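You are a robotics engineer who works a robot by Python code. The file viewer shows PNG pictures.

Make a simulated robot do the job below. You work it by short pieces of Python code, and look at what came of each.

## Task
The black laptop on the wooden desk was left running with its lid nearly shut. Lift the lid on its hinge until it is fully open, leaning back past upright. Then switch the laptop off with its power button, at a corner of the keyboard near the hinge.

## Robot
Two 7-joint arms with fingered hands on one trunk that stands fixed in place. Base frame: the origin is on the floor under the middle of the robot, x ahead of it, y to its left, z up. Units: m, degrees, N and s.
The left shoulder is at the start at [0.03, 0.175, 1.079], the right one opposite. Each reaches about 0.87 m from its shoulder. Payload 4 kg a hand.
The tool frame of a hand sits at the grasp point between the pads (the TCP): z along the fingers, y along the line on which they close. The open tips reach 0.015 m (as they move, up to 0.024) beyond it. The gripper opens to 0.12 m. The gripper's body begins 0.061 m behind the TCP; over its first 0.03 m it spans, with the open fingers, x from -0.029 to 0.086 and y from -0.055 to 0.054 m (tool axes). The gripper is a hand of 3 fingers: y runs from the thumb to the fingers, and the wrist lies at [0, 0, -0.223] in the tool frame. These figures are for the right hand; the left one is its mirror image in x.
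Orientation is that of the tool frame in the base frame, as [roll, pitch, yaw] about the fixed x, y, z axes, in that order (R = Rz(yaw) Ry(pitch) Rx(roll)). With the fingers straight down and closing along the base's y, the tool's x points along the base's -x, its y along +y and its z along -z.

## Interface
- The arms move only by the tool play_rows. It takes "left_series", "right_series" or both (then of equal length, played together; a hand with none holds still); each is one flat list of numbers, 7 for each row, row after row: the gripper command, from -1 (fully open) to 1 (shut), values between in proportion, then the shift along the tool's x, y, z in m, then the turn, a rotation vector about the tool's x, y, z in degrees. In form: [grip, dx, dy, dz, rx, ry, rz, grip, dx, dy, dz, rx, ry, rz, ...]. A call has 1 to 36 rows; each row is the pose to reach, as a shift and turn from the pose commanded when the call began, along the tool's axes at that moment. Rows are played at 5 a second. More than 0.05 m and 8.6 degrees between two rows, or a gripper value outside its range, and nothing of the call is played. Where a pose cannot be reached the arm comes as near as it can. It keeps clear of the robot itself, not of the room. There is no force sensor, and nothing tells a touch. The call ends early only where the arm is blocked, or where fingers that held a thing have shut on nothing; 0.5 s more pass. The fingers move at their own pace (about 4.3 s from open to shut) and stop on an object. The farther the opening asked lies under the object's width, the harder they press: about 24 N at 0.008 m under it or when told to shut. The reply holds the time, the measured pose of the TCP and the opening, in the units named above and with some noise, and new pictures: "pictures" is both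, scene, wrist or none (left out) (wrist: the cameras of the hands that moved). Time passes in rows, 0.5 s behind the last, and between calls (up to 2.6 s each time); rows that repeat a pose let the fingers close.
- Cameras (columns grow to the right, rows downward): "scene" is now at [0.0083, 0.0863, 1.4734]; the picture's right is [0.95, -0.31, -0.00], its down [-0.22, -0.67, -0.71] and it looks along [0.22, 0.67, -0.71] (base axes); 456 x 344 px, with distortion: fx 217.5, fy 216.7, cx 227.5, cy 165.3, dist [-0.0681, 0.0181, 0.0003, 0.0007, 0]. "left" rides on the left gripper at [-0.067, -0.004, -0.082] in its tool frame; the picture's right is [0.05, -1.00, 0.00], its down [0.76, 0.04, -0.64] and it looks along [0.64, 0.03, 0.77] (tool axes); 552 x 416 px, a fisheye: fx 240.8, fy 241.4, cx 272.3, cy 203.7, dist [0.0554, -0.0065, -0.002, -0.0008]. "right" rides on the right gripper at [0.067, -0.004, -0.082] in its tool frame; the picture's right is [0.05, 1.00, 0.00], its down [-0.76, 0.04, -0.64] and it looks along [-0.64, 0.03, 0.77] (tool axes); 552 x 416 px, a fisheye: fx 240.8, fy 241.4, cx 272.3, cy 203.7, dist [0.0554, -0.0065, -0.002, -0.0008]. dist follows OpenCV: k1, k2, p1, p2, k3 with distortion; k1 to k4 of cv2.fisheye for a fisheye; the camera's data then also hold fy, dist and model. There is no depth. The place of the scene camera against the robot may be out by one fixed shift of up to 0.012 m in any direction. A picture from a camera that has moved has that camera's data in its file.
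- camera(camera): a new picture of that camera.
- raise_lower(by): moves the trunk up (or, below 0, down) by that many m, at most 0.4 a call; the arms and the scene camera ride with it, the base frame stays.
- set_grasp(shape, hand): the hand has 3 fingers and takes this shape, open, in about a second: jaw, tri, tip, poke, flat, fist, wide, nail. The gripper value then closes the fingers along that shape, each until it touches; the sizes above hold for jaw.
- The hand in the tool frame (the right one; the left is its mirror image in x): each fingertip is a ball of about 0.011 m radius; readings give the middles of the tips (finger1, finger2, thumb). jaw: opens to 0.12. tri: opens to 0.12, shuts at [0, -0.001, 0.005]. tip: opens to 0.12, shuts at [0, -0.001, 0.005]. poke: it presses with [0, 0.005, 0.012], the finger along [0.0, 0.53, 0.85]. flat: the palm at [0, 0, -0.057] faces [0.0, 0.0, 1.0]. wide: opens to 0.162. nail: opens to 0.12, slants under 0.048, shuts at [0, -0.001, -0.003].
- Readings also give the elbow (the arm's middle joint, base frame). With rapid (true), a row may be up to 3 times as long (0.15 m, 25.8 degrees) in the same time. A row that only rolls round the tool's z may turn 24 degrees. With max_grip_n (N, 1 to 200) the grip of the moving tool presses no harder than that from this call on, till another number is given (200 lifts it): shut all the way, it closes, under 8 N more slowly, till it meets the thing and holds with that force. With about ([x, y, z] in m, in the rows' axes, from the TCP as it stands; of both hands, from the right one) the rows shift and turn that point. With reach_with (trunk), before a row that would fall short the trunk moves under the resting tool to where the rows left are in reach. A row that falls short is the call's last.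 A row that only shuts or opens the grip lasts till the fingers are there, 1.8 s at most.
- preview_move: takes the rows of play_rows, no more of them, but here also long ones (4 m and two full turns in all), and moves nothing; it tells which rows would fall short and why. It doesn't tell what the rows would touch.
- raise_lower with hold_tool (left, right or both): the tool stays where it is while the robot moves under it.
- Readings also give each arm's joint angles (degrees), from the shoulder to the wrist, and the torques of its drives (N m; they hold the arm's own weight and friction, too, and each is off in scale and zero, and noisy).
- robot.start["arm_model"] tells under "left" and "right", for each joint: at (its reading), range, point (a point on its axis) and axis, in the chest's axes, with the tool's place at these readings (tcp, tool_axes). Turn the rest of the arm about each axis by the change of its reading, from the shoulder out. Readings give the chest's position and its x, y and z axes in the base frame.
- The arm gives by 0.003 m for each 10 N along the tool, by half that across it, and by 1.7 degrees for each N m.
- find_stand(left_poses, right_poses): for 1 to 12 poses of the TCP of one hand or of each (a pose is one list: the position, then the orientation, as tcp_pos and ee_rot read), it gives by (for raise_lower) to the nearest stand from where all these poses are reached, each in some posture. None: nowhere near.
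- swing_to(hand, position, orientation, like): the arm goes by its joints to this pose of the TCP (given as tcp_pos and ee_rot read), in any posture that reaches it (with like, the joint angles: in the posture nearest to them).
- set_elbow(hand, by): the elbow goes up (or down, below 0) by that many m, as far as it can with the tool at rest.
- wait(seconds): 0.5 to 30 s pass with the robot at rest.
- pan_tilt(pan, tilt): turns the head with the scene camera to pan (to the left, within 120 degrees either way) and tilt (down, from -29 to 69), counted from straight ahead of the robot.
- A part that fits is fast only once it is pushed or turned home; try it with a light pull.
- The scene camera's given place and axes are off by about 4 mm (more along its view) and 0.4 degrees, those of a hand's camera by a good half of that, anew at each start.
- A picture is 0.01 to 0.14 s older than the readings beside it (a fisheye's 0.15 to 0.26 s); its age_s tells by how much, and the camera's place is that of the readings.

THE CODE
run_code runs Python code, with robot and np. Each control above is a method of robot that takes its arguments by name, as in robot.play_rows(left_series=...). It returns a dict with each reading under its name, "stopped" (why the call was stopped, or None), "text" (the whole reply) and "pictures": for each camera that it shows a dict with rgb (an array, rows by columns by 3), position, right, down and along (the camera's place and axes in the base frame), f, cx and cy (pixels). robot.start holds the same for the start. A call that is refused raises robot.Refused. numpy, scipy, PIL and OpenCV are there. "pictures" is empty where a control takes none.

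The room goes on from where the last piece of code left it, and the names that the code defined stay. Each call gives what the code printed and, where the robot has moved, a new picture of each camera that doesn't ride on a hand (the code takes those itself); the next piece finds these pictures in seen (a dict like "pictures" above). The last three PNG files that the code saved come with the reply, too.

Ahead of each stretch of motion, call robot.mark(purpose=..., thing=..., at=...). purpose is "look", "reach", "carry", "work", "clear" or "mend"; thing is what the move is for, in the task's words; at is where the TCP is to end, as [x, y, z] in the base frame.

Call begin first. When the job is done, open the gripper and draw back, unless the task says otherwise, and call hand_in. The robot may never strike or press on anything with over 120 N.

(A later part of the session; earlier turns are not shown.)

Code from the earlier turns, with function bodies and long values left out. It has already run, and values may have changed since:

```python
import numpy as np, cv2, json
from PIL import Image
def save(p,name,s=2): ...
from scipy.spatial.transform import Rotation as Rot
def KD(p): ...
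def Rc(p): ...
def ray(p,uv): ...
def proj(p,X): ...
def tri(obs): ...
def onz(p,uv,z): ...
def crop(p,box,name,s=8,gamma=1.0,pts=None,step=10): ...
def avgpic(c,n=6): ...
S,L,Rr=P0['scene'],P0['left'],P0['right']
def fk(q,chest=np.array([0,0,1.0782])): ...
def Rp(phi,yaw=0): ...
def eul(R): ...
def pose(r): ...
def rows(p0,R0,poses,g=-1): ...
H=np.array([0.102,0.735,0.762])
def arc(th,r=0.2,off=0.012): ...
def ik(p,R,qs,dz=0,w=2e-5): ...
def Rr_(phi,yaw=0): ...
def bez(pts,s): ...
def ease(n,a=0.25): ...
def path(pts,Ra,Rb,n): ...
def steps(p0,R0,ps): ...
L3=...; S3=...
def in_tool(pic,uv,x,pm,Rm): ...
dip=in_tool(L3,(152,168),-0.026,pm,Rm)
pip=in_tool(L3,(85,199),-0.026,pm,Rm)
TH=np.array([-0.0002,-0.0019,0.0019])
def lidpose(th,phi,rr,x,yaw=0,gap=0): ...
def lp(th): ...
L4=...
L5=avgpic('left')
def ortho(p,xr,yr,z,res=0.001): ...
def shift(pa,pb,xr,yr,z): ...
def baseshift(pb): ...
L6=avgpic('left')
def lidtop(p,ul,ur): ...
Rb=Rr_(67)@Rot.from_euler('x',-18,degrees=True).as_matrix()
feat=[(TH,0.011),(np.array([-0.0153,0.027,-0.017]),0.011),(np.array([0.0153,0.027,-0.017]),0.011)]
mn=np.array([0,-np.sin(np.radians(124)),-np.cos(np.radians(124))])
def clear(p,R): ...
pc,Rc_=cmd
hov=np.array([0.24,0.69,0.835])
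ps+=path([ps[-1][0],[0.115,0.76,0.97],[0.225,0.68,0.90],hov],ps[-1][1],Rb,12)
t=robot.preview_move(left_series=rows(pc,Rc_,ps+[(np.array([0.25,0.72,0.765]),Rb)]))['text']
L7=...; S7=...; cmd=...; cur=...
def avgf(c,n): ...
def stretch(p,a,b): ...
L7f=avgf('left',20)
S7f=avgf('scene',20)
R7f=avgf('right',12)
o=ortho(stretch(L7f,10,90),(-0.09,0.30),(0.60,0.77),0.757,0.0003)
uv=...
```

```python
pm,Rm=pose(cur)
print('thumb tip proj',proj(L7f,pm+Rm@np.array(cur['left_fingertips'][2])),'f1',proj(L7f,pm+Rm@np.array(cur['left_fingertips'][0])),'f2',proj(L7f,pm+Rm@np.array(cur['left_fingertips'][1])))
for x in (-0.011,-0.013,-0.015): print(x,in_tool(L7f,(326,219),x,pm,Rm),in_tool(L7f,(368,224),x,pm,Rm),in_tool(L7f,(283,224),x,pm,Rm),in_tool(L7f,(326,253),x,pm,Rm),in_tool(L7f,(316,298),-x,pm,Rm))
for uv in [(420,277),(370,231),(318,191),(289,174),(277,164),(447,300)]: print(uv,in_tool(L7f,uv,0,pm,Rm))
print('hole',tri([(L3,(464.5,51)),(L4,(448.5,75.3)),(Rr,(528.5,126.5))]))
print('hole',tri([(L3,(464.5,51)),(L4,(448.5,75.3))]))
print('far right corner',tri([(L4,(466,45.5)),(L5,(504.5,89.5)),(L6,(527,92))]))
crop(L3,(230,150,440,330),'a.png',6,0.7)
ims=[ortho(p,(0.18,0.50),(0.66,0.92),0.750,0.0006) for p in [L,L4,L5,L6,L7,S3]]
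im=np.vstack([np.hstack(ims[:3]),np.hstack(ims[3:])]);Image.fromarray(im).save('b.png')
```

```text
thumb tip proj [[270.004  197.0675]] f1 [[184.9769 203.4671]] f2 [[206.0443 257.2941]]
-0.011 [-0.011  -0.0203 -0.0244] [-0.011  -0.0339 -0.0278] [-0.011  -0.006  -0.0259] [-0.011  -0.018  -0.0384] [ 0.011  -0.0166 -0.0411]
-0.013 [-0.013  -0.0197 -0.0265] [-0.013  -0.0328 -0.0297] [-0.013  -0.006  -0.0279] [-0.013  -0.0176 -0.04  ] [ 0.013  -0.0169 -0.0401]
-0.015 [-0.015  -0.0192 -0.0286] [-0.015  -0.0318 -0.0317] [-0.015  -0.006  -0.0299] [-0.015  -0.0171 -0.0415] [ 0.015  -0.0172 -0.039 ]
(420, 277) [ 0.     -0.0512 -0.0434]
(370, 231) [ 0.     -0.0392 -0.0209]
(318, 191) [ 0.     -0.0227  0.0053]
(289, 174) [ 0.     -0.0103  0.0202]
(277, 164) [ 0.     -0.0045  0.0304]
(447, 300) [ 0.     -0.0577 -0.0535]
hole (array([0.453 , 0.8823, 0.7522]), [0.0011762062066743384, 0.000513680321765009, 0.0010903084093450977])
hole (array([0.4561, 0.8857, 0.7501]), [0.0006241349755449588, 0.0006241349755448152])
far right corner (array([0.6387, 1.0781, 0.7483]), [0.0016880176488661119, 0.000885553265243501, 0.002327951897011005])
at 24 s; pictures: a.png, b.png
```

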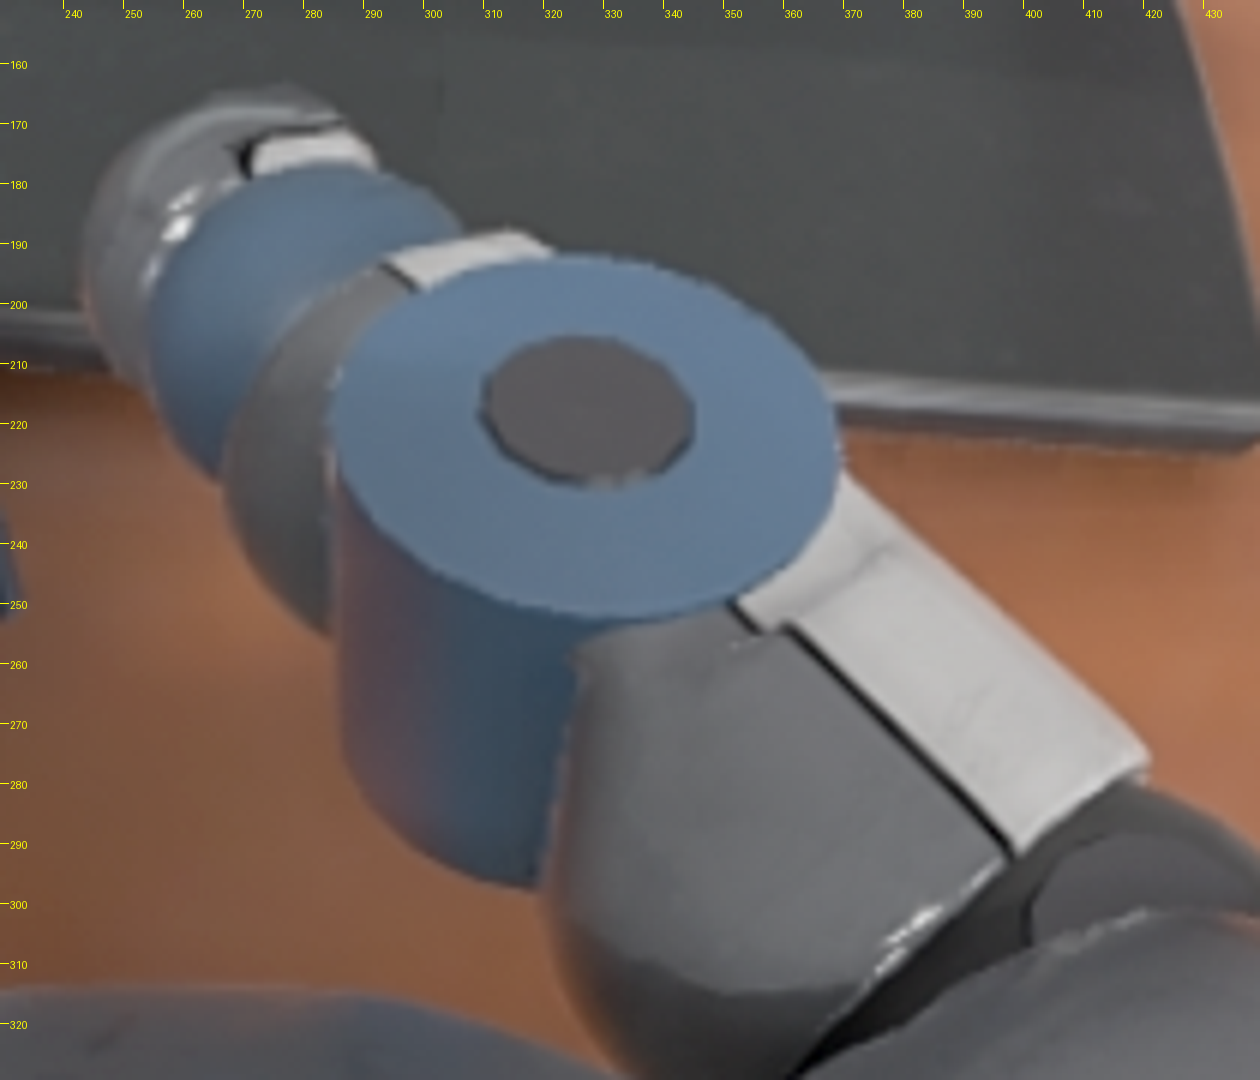

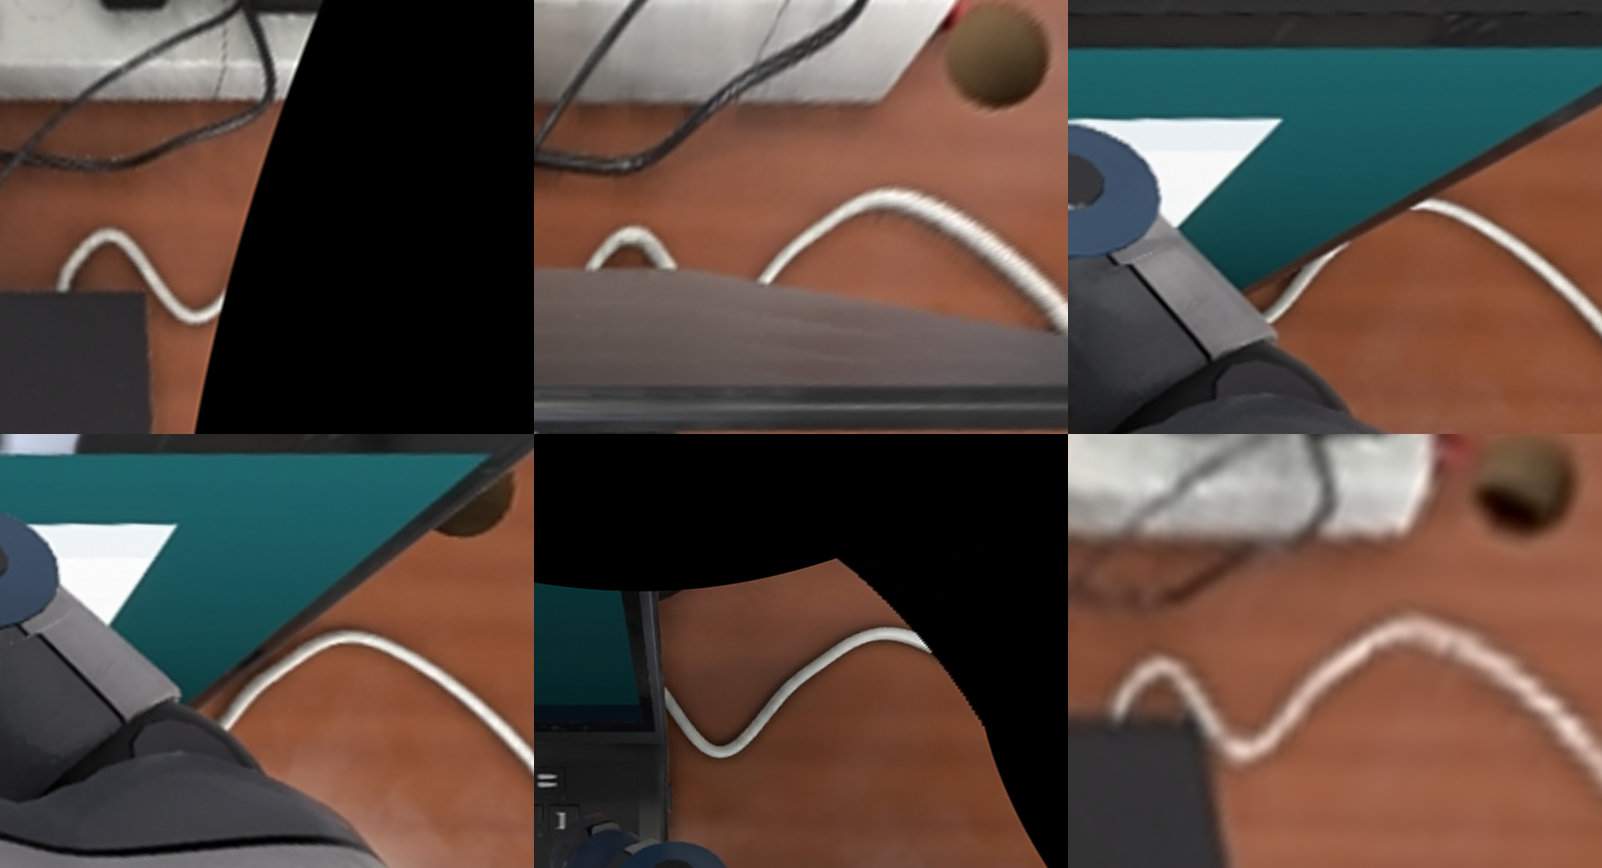

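```python
feat2=list(feat[1:])
for sx in (-1,1):
    for a in np.arange(0,360,30): feat2.append((np.array([sx*0.0135,-0.02+0.0135*np.cos(np.radians(a)),-0.0265+0.0135*np.sin(np.radians(a))]),0))
    feat2.append((np.array([sx*0.009,-0.05,-0.046]),0)); feat2.append((np.array([sx*0.008,-0.021,-0.003]),0))
feat2.append((np.array([0,-0.04,-0.06]),0.016))
F=np.array([f for f,r in feat2]);FR=np.array([r for f,r in feat2])
def clear2(p,R):
    X=p+F@R.T
    ddesk=X[:,2]-0.750-FR
    dx=np.maximum(X[:,0]-0.262,0)
    dbase=np.hypot(dx,np.maximum(X[:,2]-0.765,0))-FR
    dlid=np.hypot(dx,np.maximum((X-H)@mn,0))-FR
    dcab=np.linalg.norm(X-np.array([0.291,0.729,0.753]),axis=1)-FR-0.004
    return np.array([ddesk.min(),dbase.min(),dlid.min(),dcab.min()])
sh=np.array([0.03,0.175,1.22]);res=[]
ball=np.array([0.272,0.7025,0.7625])
for phi in range(56,92,3):
  for tilt in range(18,46,2):
    for yaw in range(-50,21,5):
        R=Rr_(phi,yaw)@Rot.from_euler('x',-tilt,degrees=True).as_matrix()
        p=ball-R@TH; c=clear2(p,R); d=np.linalg.norm(p+[0.012,0,0]-0.223*R[:,2]-sh)
        fd=R@np.array([0,0.53,0.85])
        if c[0]>0.004 and c[1]>0.009 and c[2]>0.01: res.append((round(-fd[0],3),phi,tilt,yaw,round(d,3),c,fd))
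for lim in (0.60,0.615,0.628,0.7):
    print(lim)
    for x in sorted([x for x in res if x[4]<lim],key=lambda x:-x[0])[:4]: print(x)
```

```text
0.6
(np.float64(0.708), 71, 32, -30, np.float64(0.595), array([0.0042, 0.0106, 0.0185, 0.0246]), array([-0.7077,  0.574 , -0.416 ]))
(np.float64(0.701), 74, 30, -30, np.float64(0.598), array([0.0051, 0.0113, 0.0156, 0.025 ]), array([-0.7006,  0.5545, -0.4529]))
(np.float64(0.689), 71, 30, -30, np.float64(0.591), array([0.0048, 0.0096, 0.0173, 0.025 ]), array([-0.6889,  0.5748, -0.4455]))
(np.float64(0.682), 74, 28, -30, np.float64(0.595), array([0.0058, 0.0103, 0.0143, 0.0254]), array([-0.6817,  0.5533, -0.4823]))
0.615
(np.float64(0.797), 71, 32, -20, np.float64(0.614), array([0.0042, 0.0106, 0.022 , 0.0211]), array([-0.7966,  0.4424, -0.416 ]))
(np.float64(0.778), 71, 30, -20, np.float64(0.61), array([0.0048, 0.0096, 0.0208, 0.0215]), array([-0.7782,  0.4465, -0.4455]))
(np.float64(0.767), 74, 28, -20, np.float64(0.612), array([0.0058, 0.0103, 0.0179, 0.0219]), array([-0.7674,  0.4265, -0.4823]))
(np.float64(0.764), 74, 32, -25, np.float64(0.611), array([0.0045, 0.0123, 0.0184, 0.0229]), array([-0.7643,  0.4902, -0.4229]))
0.628
(np.float64(0.832), 71, 32, -15, np.float64(0.625), array([0.0042, 0.0106, 0.0239, 0.0193]), array([-0.8322,  0.3713, -0.416 ]))
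(np.float64(0.82), 74, 30, -15, np.float64(0.626), array([0.0051, 0.0113, 0.021 , 0.0197]), array([-0.8203,  0.3542, -0.4529]))
(np.float64(0.814), 71, 30, -15, np.float64(0.62), array([0.0048, 0.0096, 0.0229, 0.0197]), array([-0.8142,  0.377 , -0.4455]))
(np.float64(0.811), 74, 26, -10, np.float64(0.626), array([0.0064, 0.0093, 0.0211, 0.0188]), array([-0.8106,  0.2917, -0.511 ]))
0.7
(np.float64(0.935), 86, 38, -5, np.float64(0.695), array([0.004 , 0.018 , 0.0204, 0.0157]), array([-0.9353,  0.1059, -0.3427]))
(np.float64(0.928), 83, 36, 0, np.float64(0.692), array([0.0043, 0.0166, 0.0236, 0.0142]), array([-0.9284,  0.0458, -0.3733]))
(np.float64(0.928), 86, 36, 0, np.float64(0.699), array([0.0047, 0.0176, 0.0216, 0.0144]), array([-0.9284,  0.0262, -0.3752]))
(np.float64(0.926), 89, 38, -10, np.float64(0.692), array([0.0045, 0.0189, 0.0168, 0.0173]), array([-0.9256,  0.1693, -0.3435]))
at 24 s; pictures: none, as the robot has not moved
```

```python
Rs=Rr_(71,-20)@Rot.from_euler('x',-30,degrees=True).as_matrix()
pre=np.array([0.292,0.697,0.779])-Rs@TH
pc,Rc_=cmd
ps=path([pc,[0.285,0.695,0.825],pre],Rc_,Rs,8)
for p,R in ps: print(p,clear2(p,R))
print(steps(pc,Rc_,ps))
t=robot.preview_move(left_series=rows(pc,Rc_,ps+[(np.array([0.283,0.7025,0.762])-Rs@TH,Rs),(np.array([0.268,0.7025,0.762])-Rs@TH,Rs)]))['text'];print(t)
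if t.startswith('every row'):
    robot.mark(purpose="reach",thing="laptop power button",at=pre.tolist())
    cur=robot.play_rows(left_series=rows(pc,Rc_,ps)); print(cur['text'])
    cmd=ps[-1];print(cmd[0],eul(cmd[1]))
    L8=avgf('left',16);save(stretch(L8,0,200),'a.png',2)
    uv=proj(L8,[[0.262,0.7103,0.757],[0.262,0.6945,0.757]]);print(uv,L8['position'])
    crop(stretch(L8,5,120),(170,100,310,230),'b.png',8,pts=uv)
```

```text
[0.2437 0.6904 0.8341] [0.0775 0.0625 0.07   0.086 ]
[0.2539 0.6916 0.8307] [0.0736 0.0599 0.0687 0.0798]
[0.2657 0.6929 0.8246] [0.0668 0.0569 0.0646 0.0718]
[0.2752 0.6941 0.8166] [0.0582 0.054  0.0584 0.0639]
[0.2827 0.695  0.8067] [0.0477 0.0486 0.0513 0.0558]
[0.2879 0.6957 0.795 ] [0.0354 0.0383 0.0434 0.0476]
[0.2904 0.6962 0.785 ] [0.025  0.0294 0.0369 0.0417]
[0.291  0.6963 0.7814] [0.0213 0.0261 0.0347 0.04  ]
(np.float64(0.013323472553427066), np.float64(3.276398235124672))
every row is in reach
left fingertips at the last pose, as now bent (base frame): [[0.255, 0.711, 0.799], [0.245, 0.685, 0.788], [0.268, 0.703, 0.764]]
t: 25.9
left_tcp_pos: [0.2924, 0.6956, 0.7823]
left_ee_rot: [150.1, 19.0, -110.0]
left_width: 0.0001
left_shape: poke
left_fingertips: [[-0.0148, 0.0282, -0.0179], [0.0153, 0.0277, -0.0184], [-0.0003, -0.001, 0.0019]]
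left_joint angles: [37.4, 79.6, -42.1, 53.8, -14.6, 36.6, 139.2]
left_joint torques: [-4.84, -19.46, -3.14, -4.66, -0.39, 0.33, 0.05]
left_elbow: [0.281, 0.3925, 1.178]
right_tcp_pos: [0.4433, 0.0609, 1.3393]
right_ee_rot: [-179.9, -0.1, -180.0]
right_width: 0.1201
right_shape: jaw
right_fingertips: [[0.0154, 0.0704, 0.0049], [-0.0148, 0.0704, 0.0051], [-0.0004, -0.0721, 0.0031]]
right_joint angles: [-33.9, 36.3, 9.9, 62.0, -20.6, 95.9, -47.0]
right_joint torques: [-4.21, -11.67, 3.52, -5.51, 0.24, 0.11, -0.01]
right_elbow: [0.2134, -0.1385, 1.4949]
left joints allow a turn about the tool's z of: [330.0, -60.0]
trunk travel left (down, up): [-0.281, 0.259]
chest position: [-0.0, 0.0009, 1.2205]
chest axes: [[1.0, 0.0, -0.0003], [0.0, 1.0, 0.0], [0.0003, 0.0, 1.0]]
head pan, tilt: [72.1, 45.1]
[0.291  0.6963 0.7814] [ 150.   19. -110.]
[[242.6111 164.7919]
 [248.2254 190.8903]] [0.3485 0.7179 0.8692]
at 26 s; pictures: scene, a.png, b.png
```

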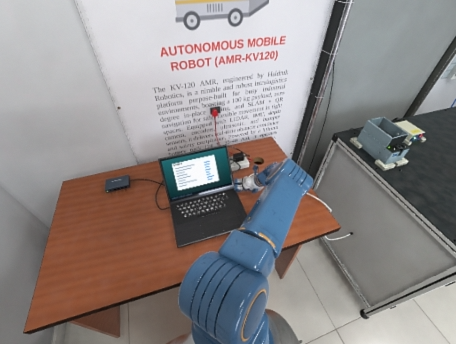

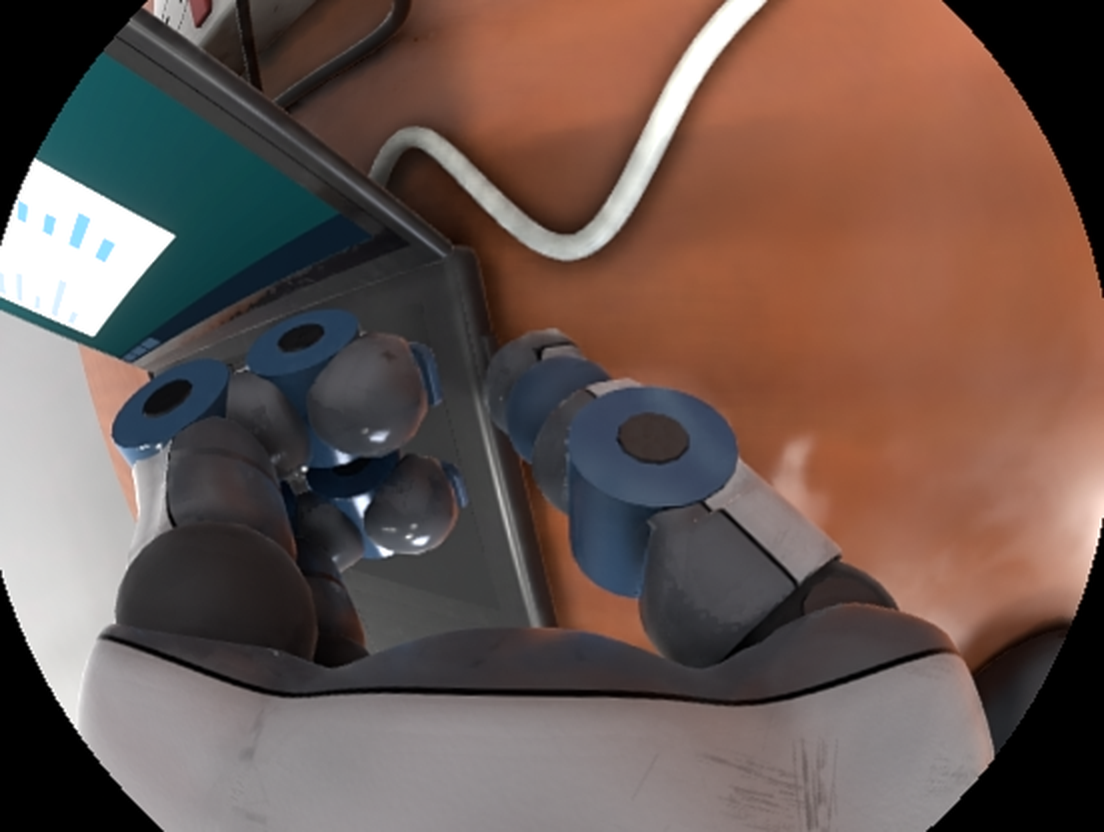

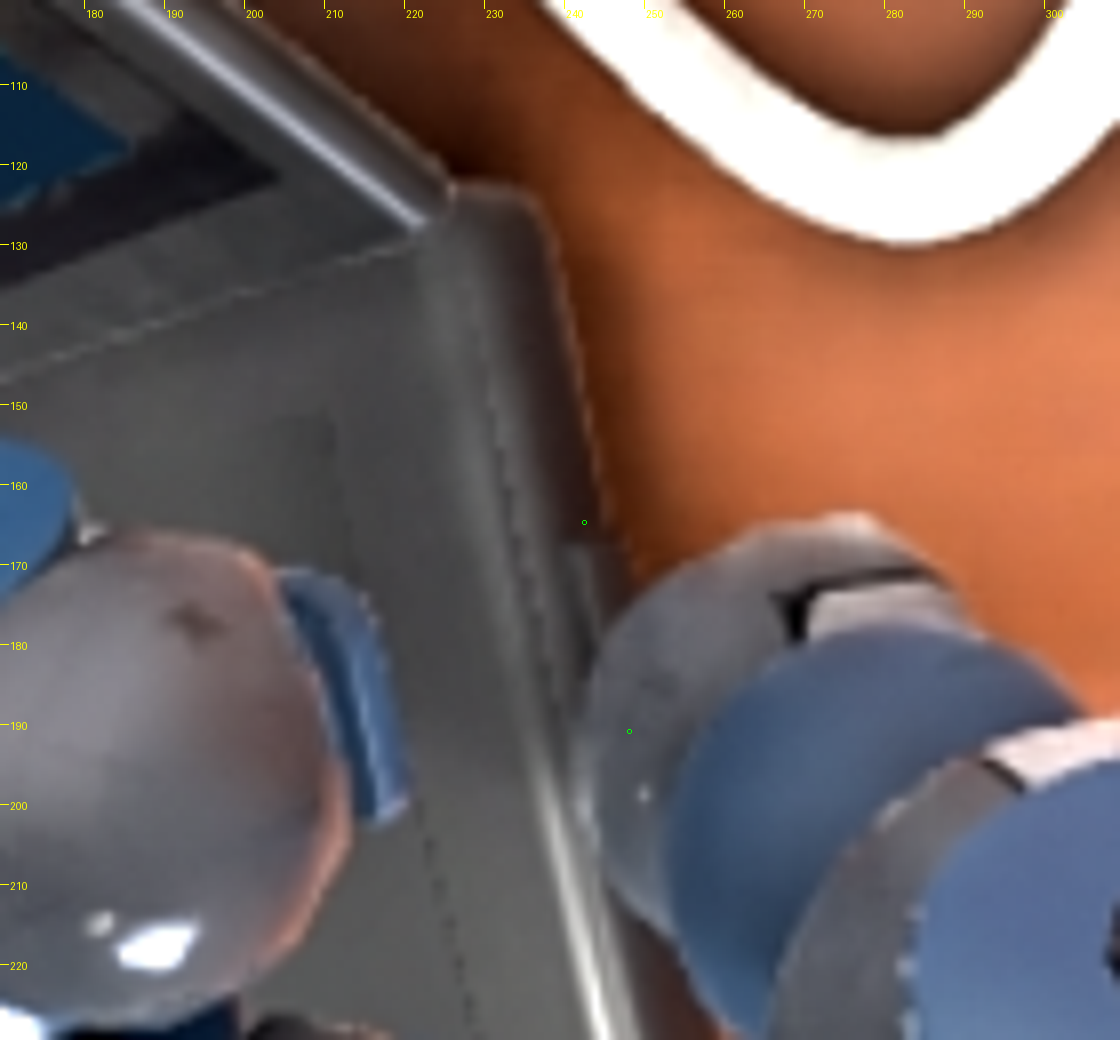

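```python
pm,Rm=pose(cur)
def circle(pic,c,r):
    d=c-pic['position'];n=np.linalg.norm(d);d/=n;a=np.cross(d,[0,1,0]);a/=np.linalg.norm(a);b=np.cross(d,a)
    rr=n*np.tan(np.arcsin(r/n))
    return proj(pic,[c+rr*(np.cos(t)*a+np.sin(t)*b) for t in np.linspace(0,2*np.pi,24,endpoint=False)])
def corr(p,o=(0.0004,0.0019,0.0)):
    q=dict(p);q['position']=p['position']+Rc(p)@np.array(o);return q
C8=corr(L8);C7=corr(L7f)
pts=np.vstack([circle(C8,pm+Rm@np.array(t),r) for t,r in zip(cur['left_fingertips'],[0.010,0.010,0.0118])])
crop(stretch(L8,5,150),(140,145,320,290),'a.png',7,pts=pts)
crop(stretch(L8,10,60),(220,115,270,200),'b.png',13)
for nm,a,b in [('button top outer rear',(334.2,148.2),(243,167.3)),('button top inner rear',(329.8,147.7),(239.5,167.5)),('kbd well corner',(309.5,127),(210,150.5)),('bezel corner',(325.5,104.3),(204.5,121.5)),('screen corner',(316.5,96.3),(185.8,117.5)),('cable bend',(379,127.5),(283,123))]:
    print(nm,tri([(C7,a),(C8,b)]),tri([(L7f,a),(L8,b)])[0])
print('keys',tri([(C7,(177,136)),(corr(L5),(303,299))]),tri([(C7,(144,135.5)),(corr(L5),(268.7,300))]))
def onx(p,uv,x):
    o,d=ray(p,uv);return o+d*(x-o[0])/d[0]
print('side silhouette',onx(C8,(242.5,150),0.2605),onx(C8,(238.5,130),0.2605),onx(C8,(277,310),0.2605))
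print('side in 7',onz(C7,(333,140),0.756),onz(C7,(327.5,180),0.756),onz(C7,(334.2,148.2),0.757),onz(C7,(332,170),0.757))
```

```text
button top outer rear (array([0.263 , 0.708 , 0.7585]), [0.0009484290923032889, 0.0009484290923034339]) [0.2623 0.7098 0.7575]
button top inner rear (array([0.2598, 0.708 , 0.7577]), [0.0008318579661081426, 0.0008318579661077591]) [0.2591 0.7098 0.7567]
kbd well corner (array([0.2446, 0.7214, 0.7632]), [0.0005554686643849278, 0.0005554686643846324]) [0.2439 0.7232 0.7623]
bezel corner (array([0.2553, 0.7369, 0.7736]), [0.00047134887586357276, 0.0004713488758637586]) [0.2546 0.7388 0.7728]
screen corner (array([0.2502, 0.7407, 0.7818]), [0.0002762135186564182, 0.0002762135186564442]) [0.2495 0.7426 0.781 ]
cable bend (array([0.2927, 0.7269, 0.7566]), [0.0005524548893570181, 0.0005524548893568001]) [0.2921 0.7288 0.7555]
keys (array([0.1323, 0.7078, 0.7647]), [0.0014679813784383199, 0.0014679813784384721]) (array([0.0907, 0.7079, 0.7646]), [0.0012318037106038482, 0.0012318037106041327])
side silhouette [0.2605 0.7169 0.7522] [0.2605 0.7292 0.7521] [0.2605 0.6014 0.7536]
side in 7 [0.2614 0.7145 0.756 ] [0.2608 0.685  0.756 ] [0.2629 0.7088 0.757 ] [0.2632 0.693  0.757 ]
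at 26 s; pictures: a.png, b.png
```

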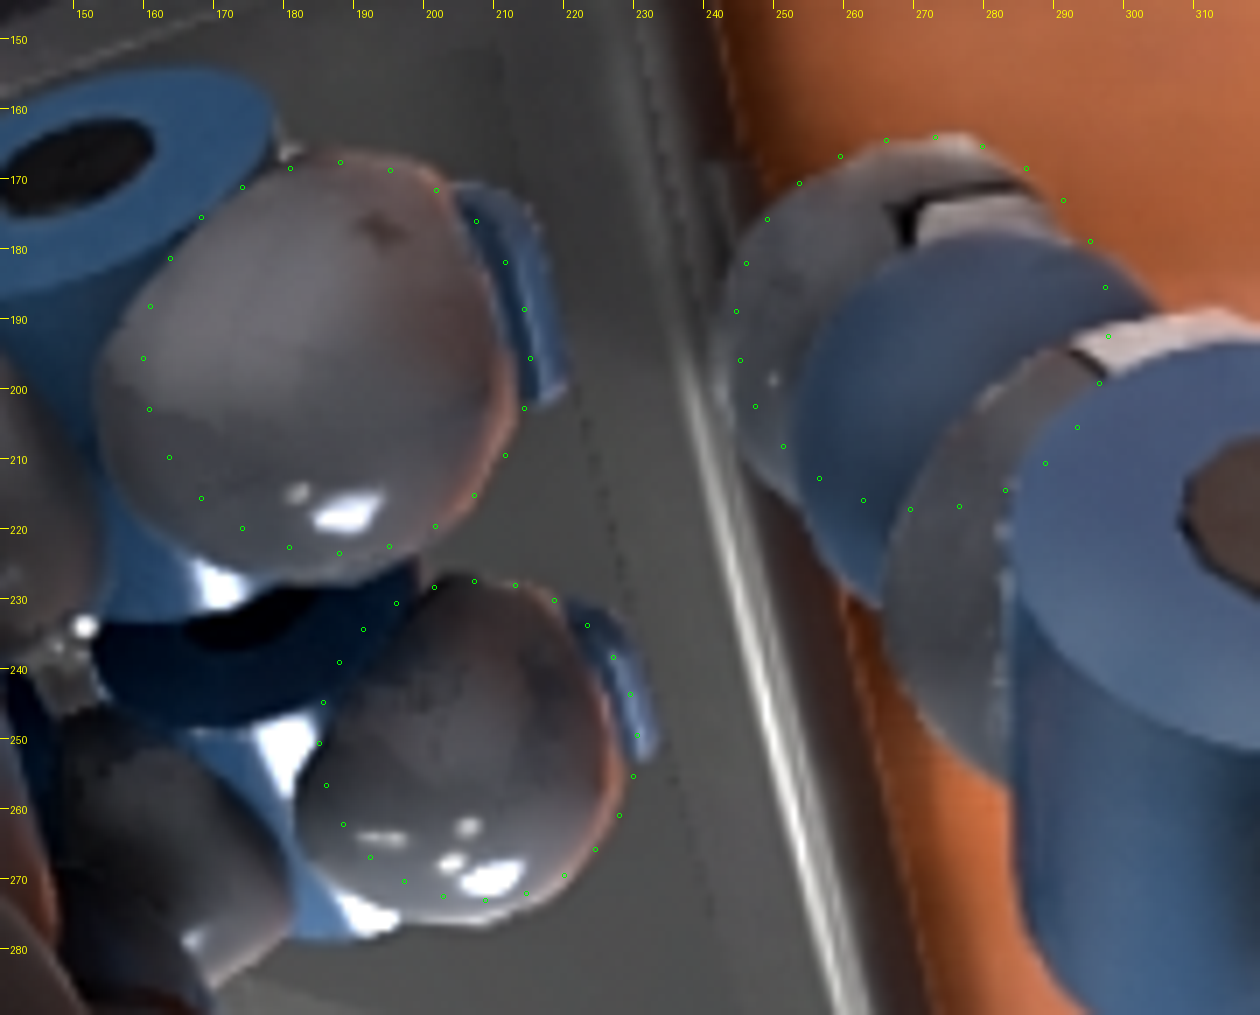

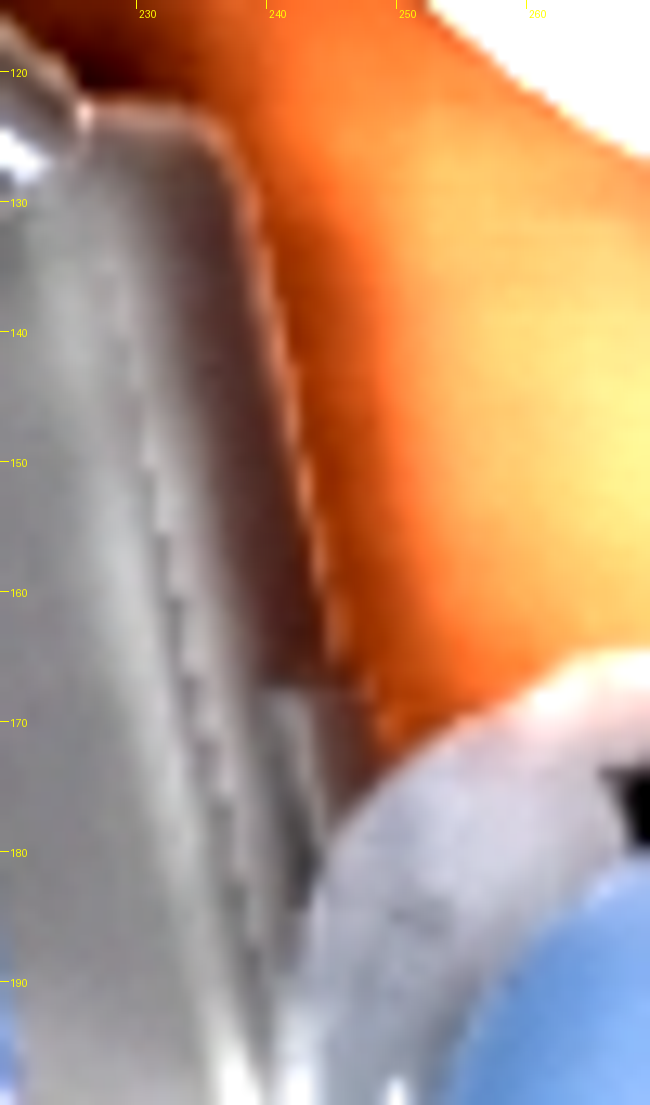

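```python
THn=np.array(cur['left_fingertips'][2])
def B(b): return (np.array(b)-Rs@THn,Rs)
def ballpos(r):
    p,R=pose(r);return p+R@np.array(r['left_fingertips'][2])
pc,Rc_=cmd
b1=np.array([0.279,0.701,0.762])
ps=[B([0.290,0.6985,0.773]),B([0.287,0.700,0.7665]),B([0.283,0.701,0.763]),B(b1)]
robot.mark(purpose="reach",thing="laptop power button",at=ps[-1][0].tolist())
cur=robot.play_rows(left_series=rows(pc,Rc_,ps),pictures='wrist');cmd=ps[-1]
bm=ballpos(cur);print(cur['t'],cur['stopped'],bm,cur['left_fingertips'][2],cur['left_joint torques'])
L9=cur['pictures']['left'];save(stretch(L9,0,200),'a.png',2)
err=bm-b1
if not cur['stopped'] and np.abs(err).max()<0.003:
    yb=0.7005-err[1]; zb=0.7623-max(err[2],0)
    pc,Rc_=cmd
    ps=[B([x,yb,zb]) for x in [0.276,0.2735,0.271,0.269]]
    robot.mark(purpose="work",thing="laptop power button",at=ps[-1][0].tolist())
    cur=robot.play_rows(left_series=rows(pc,Rc_,ps),pictures='wrist');cmd=ps[-1]
    print(cur['t'],cur['stopped'],yb,zb,ballpos(cur),cur['left_fingertips'][2],cur['left_joint torques'])
    L10=cur['pictures']['left'];save(stretch(L10,0,200),'b.png',2)
```

```text
27.0 None [0.2803 0.7012 0.7631] [-0.0003, -0.001, 0.0019] [-5.02, -20.46, -3.59, -4.24, -0.51, 0.15, 0.06]
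28.0 None 0.7003491480209577 0.7612310262318746 [0.2719 0.7001 0.7633] [-0.0003, -0.001, 0.0019] [-3.07, -19.83, -4.08, -3.09, -0.53, 0.57, -0.03]
at 28 s; pictures: scene, a.png, b.png
```

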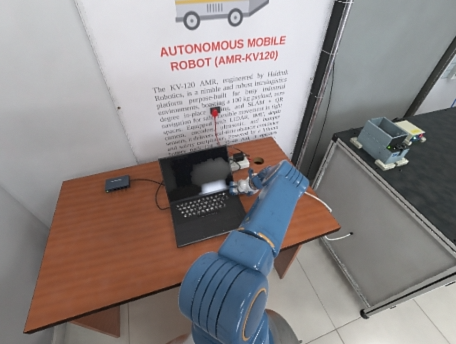

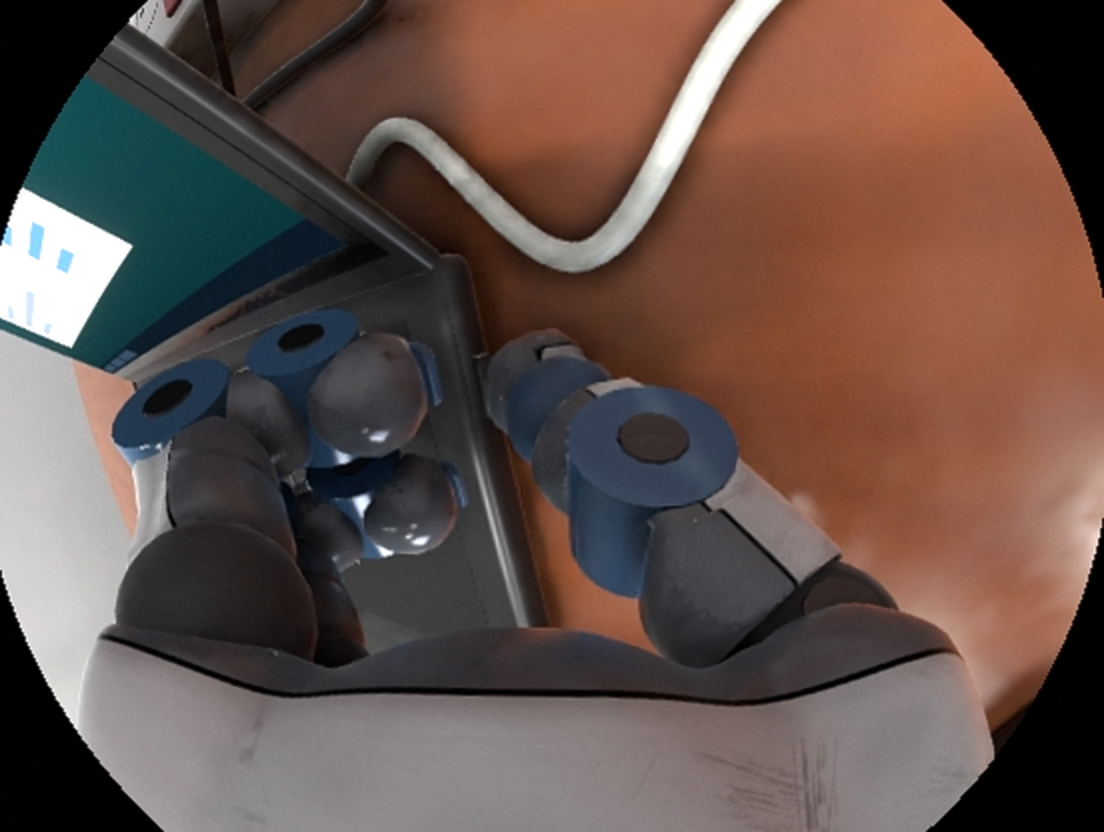

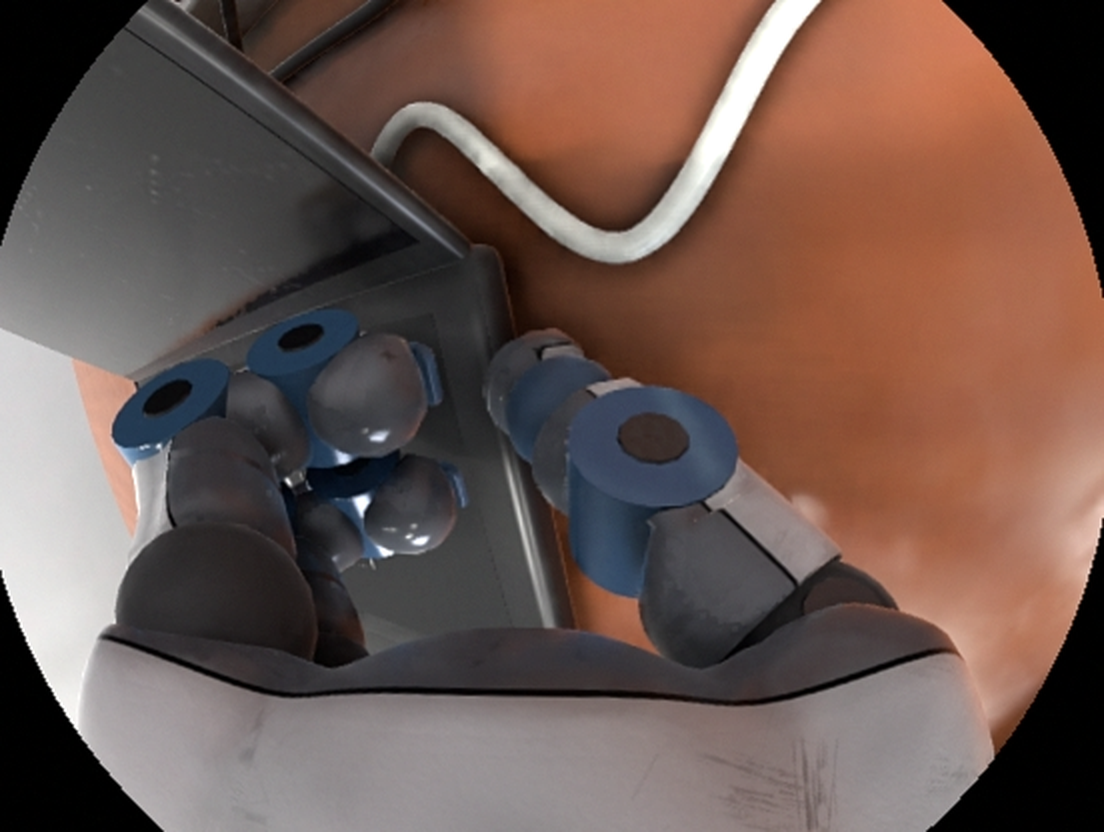

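```python
pc,Rc_=cmd
end=np.array([0.32,0.60,0.93])
first=(pc+np.array([0.007,0,0.002]),Rs)
ps=[first]+[(bez([first[0],first[0]+np.array([0.035,-0.005,0.035]),end],s),Rs) for s in [0.12,0.28,0.45,0.61,0.76,0.88,0.96,1.0]]
print(steps(pc,Rc_,ps),np.min([clear2(p,R) for p,R in ps],0))
t=robot.preview_move(left_series=rows(pc,Rc_,ps))['text'];print(t)
if t.startswith('every row'):
    robot.mark(purpose="clear",thing="laptop",at=end.tolist())
    cur=robot.play_rows(left_series=rows(pc,Rc_,ps));cmd=ps[-1];print(cur['stopped'])
    cur=robot.set_grasp(shape='jaw',hand='left');print(cur['text'])
    L11=avgpic('left');S11=avgpic('scene');save(L11,'a.png',2)
    def lidc(a):
        t=np.radians(a);return [np.array([x,H[1]-0.222*np.cos(t),H[2]+0.222*np.sin(t)]) for x in (-0.0615,0.262)]
    crop(L11,(0,0,330,240),'b.png',4,0.7,pts=np.vstack([proj(L11,lidc(a)) for a in (115,120,125,130)]),step=20)
    crop(S11,(90,130,300,260),'c.png',6,0.7)
    print(shift(S7,S11,(-0.10,0.0),(0.475,0.74),0.76),shift(S3,S11,(-0.42,-0.2),(0.84,1.0),0.76))
```

```text
(np.float64(0.036350515643826124), np.float64(0.0)) [0.0051 0.0099 0.0229 0.0246]
every row is in reach
left fingertips at the last pose, as now bent (base frame): [[0.307, 0.609, 0.964], [0.297, 0.583, 0.954], [0.32, 0.601, 0.929]]
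None
t: 31.0
left_tcp_pos: [0.3221, 0.6003, 0.93]
left_ee_rot: [150.2, 19.0, -109.9]
left_width: 0.1194
left_shape: jaw
left_fingertips: [[-0.0147, 0.0683, 0.0049], [0.0169, 0.0683, 0.0061], [0.0006, -0.0681, 0.0049]]
left_joint angles: [11.9, 57.9, -49.6, 88.6, -18.1, 34.6, 144.2]
left_joint torques: [-5.32, -16.92, -3.84, -4.22, -0.42, 0.23, 0.02]
left_elbow: [0.3144, 0.3103, 1.3354]
right_tcp_pos: [0.4434, 0.0609, 1.3393]
right_ee_rot: [-179.9, -0.1, -180.0]
right_width: 0.1201
right_shape: jaw
right_fingertips: [[0.0154, 0.0704, 0.0049], [-0.0148, 0.0704, 0.0051], [-0.0004, -0.0721, 0.0031]]
right_joint angles: [-33.9, 36.3, 9.9, 61.9, -20.6, 95.9, -47.0]
right_joint torques: [-4.92, -11.66, 3.01, -5.97, 0.22, 0.09, -0.05]
right_elbow: [0.2134, -0.1385, 1.4949]
trunk travel left (down, up): [-0.281, 0.259]
chest position: [0.0001, 0.0009, 1.2203]
chest axes: [[1.0, 0.0, -0.0004], [0.0, 1.0, 0.0], [0.0004, 0.0, 1.0]]
head pan, tilt: [72.1, 45.1]
(array([0.0061, 0.0415], dtype=float32), 0.9986685512068268) (array([0.3527, 0.0727], dtype=float32), 0.9894763056808308)
at 31 s; pictures: scene, a.png, b.png, c.png
```

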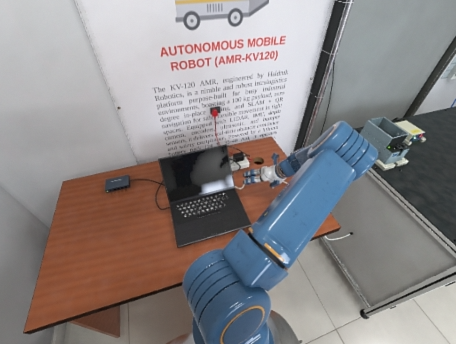

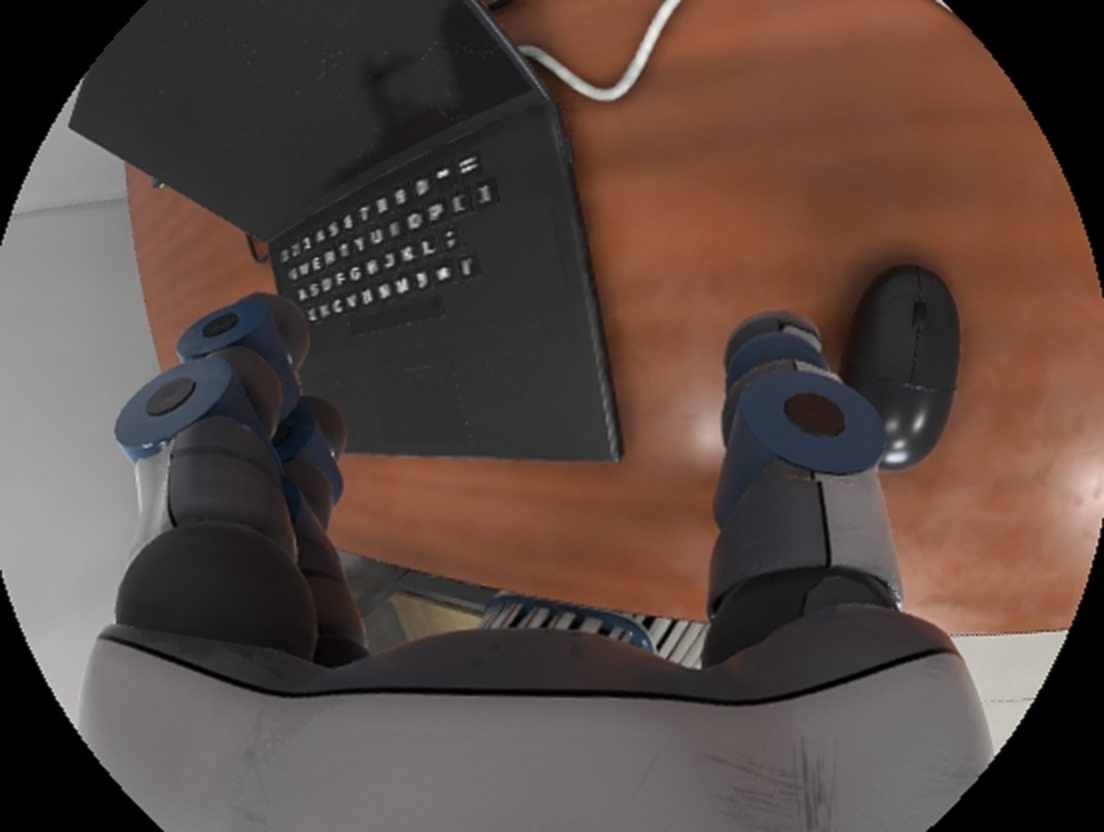

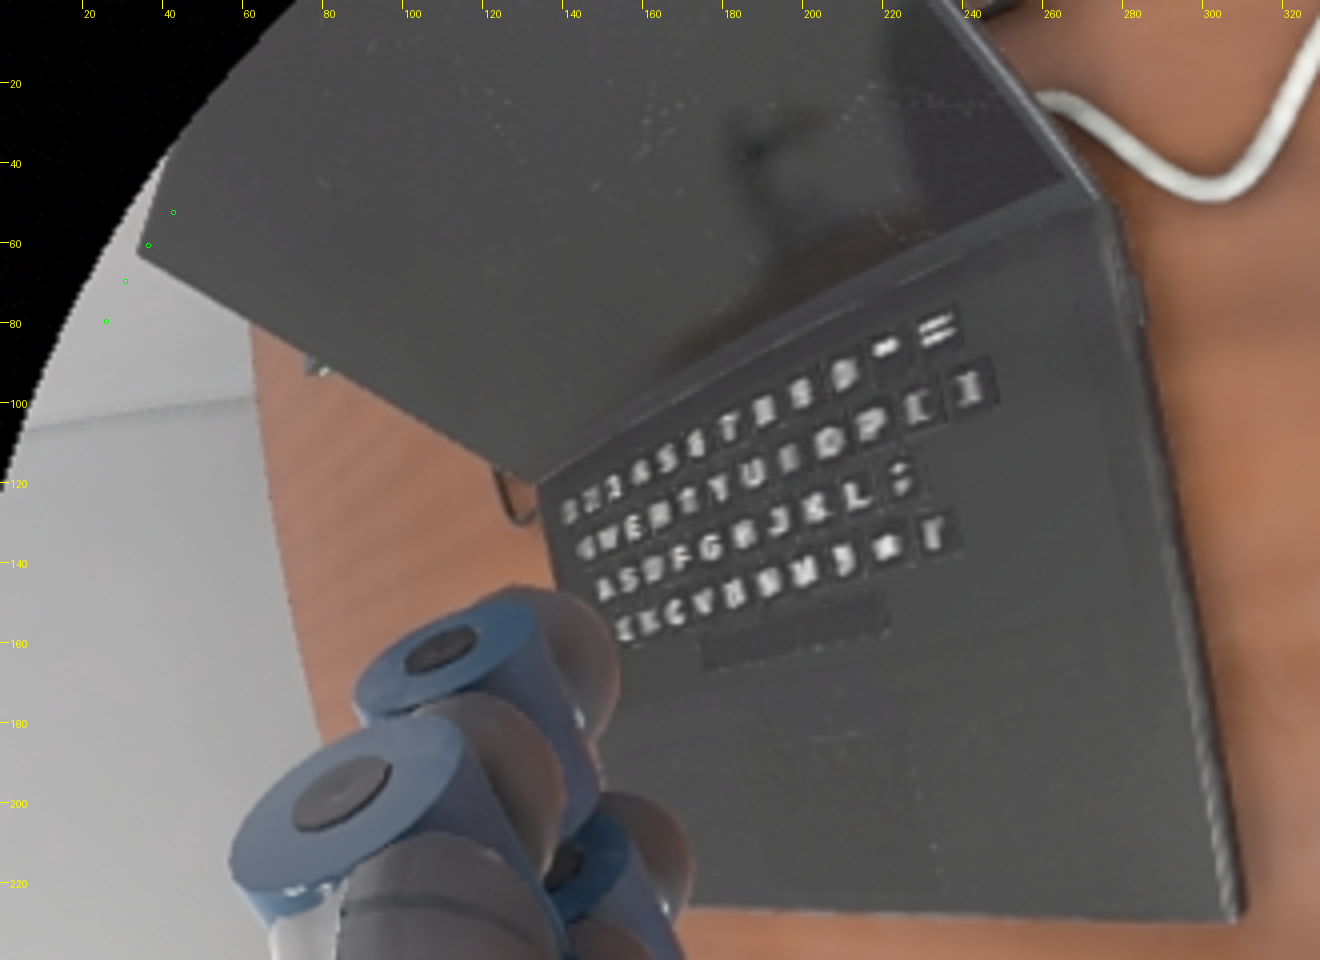

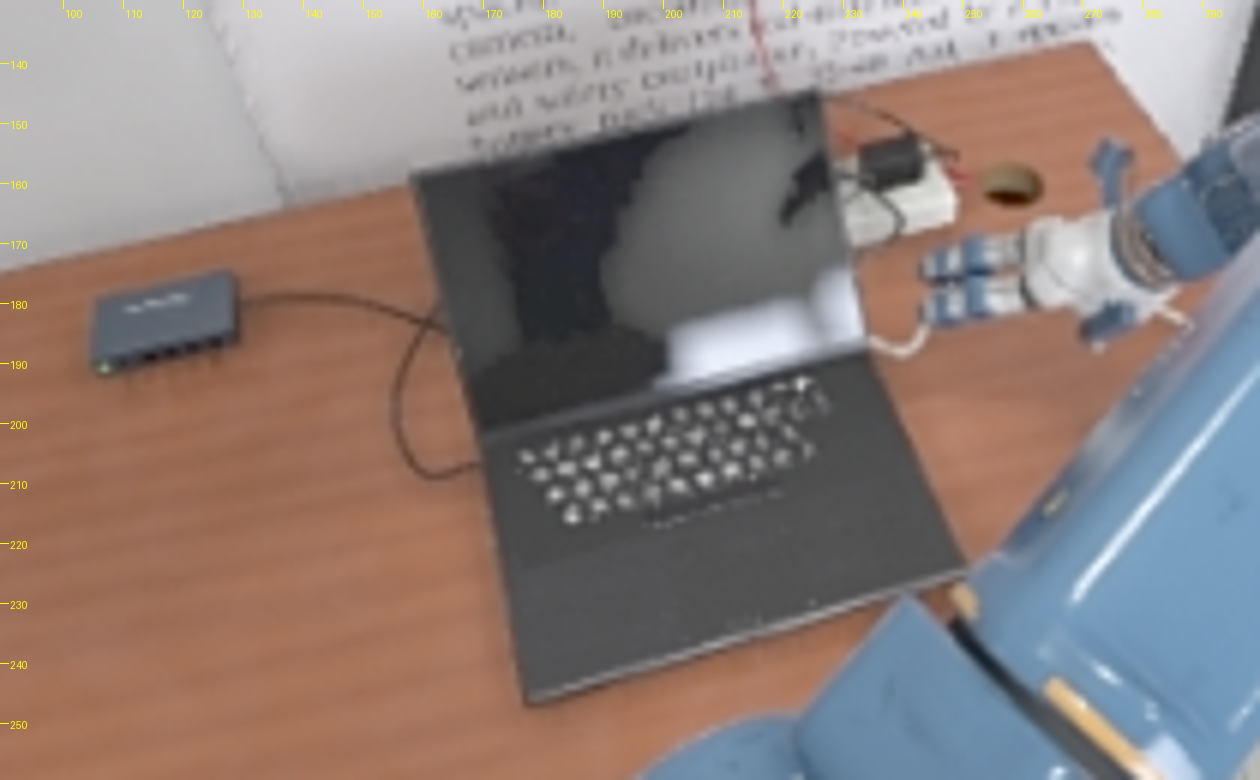

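Request:
hand_in()

```text
Handed in.
```

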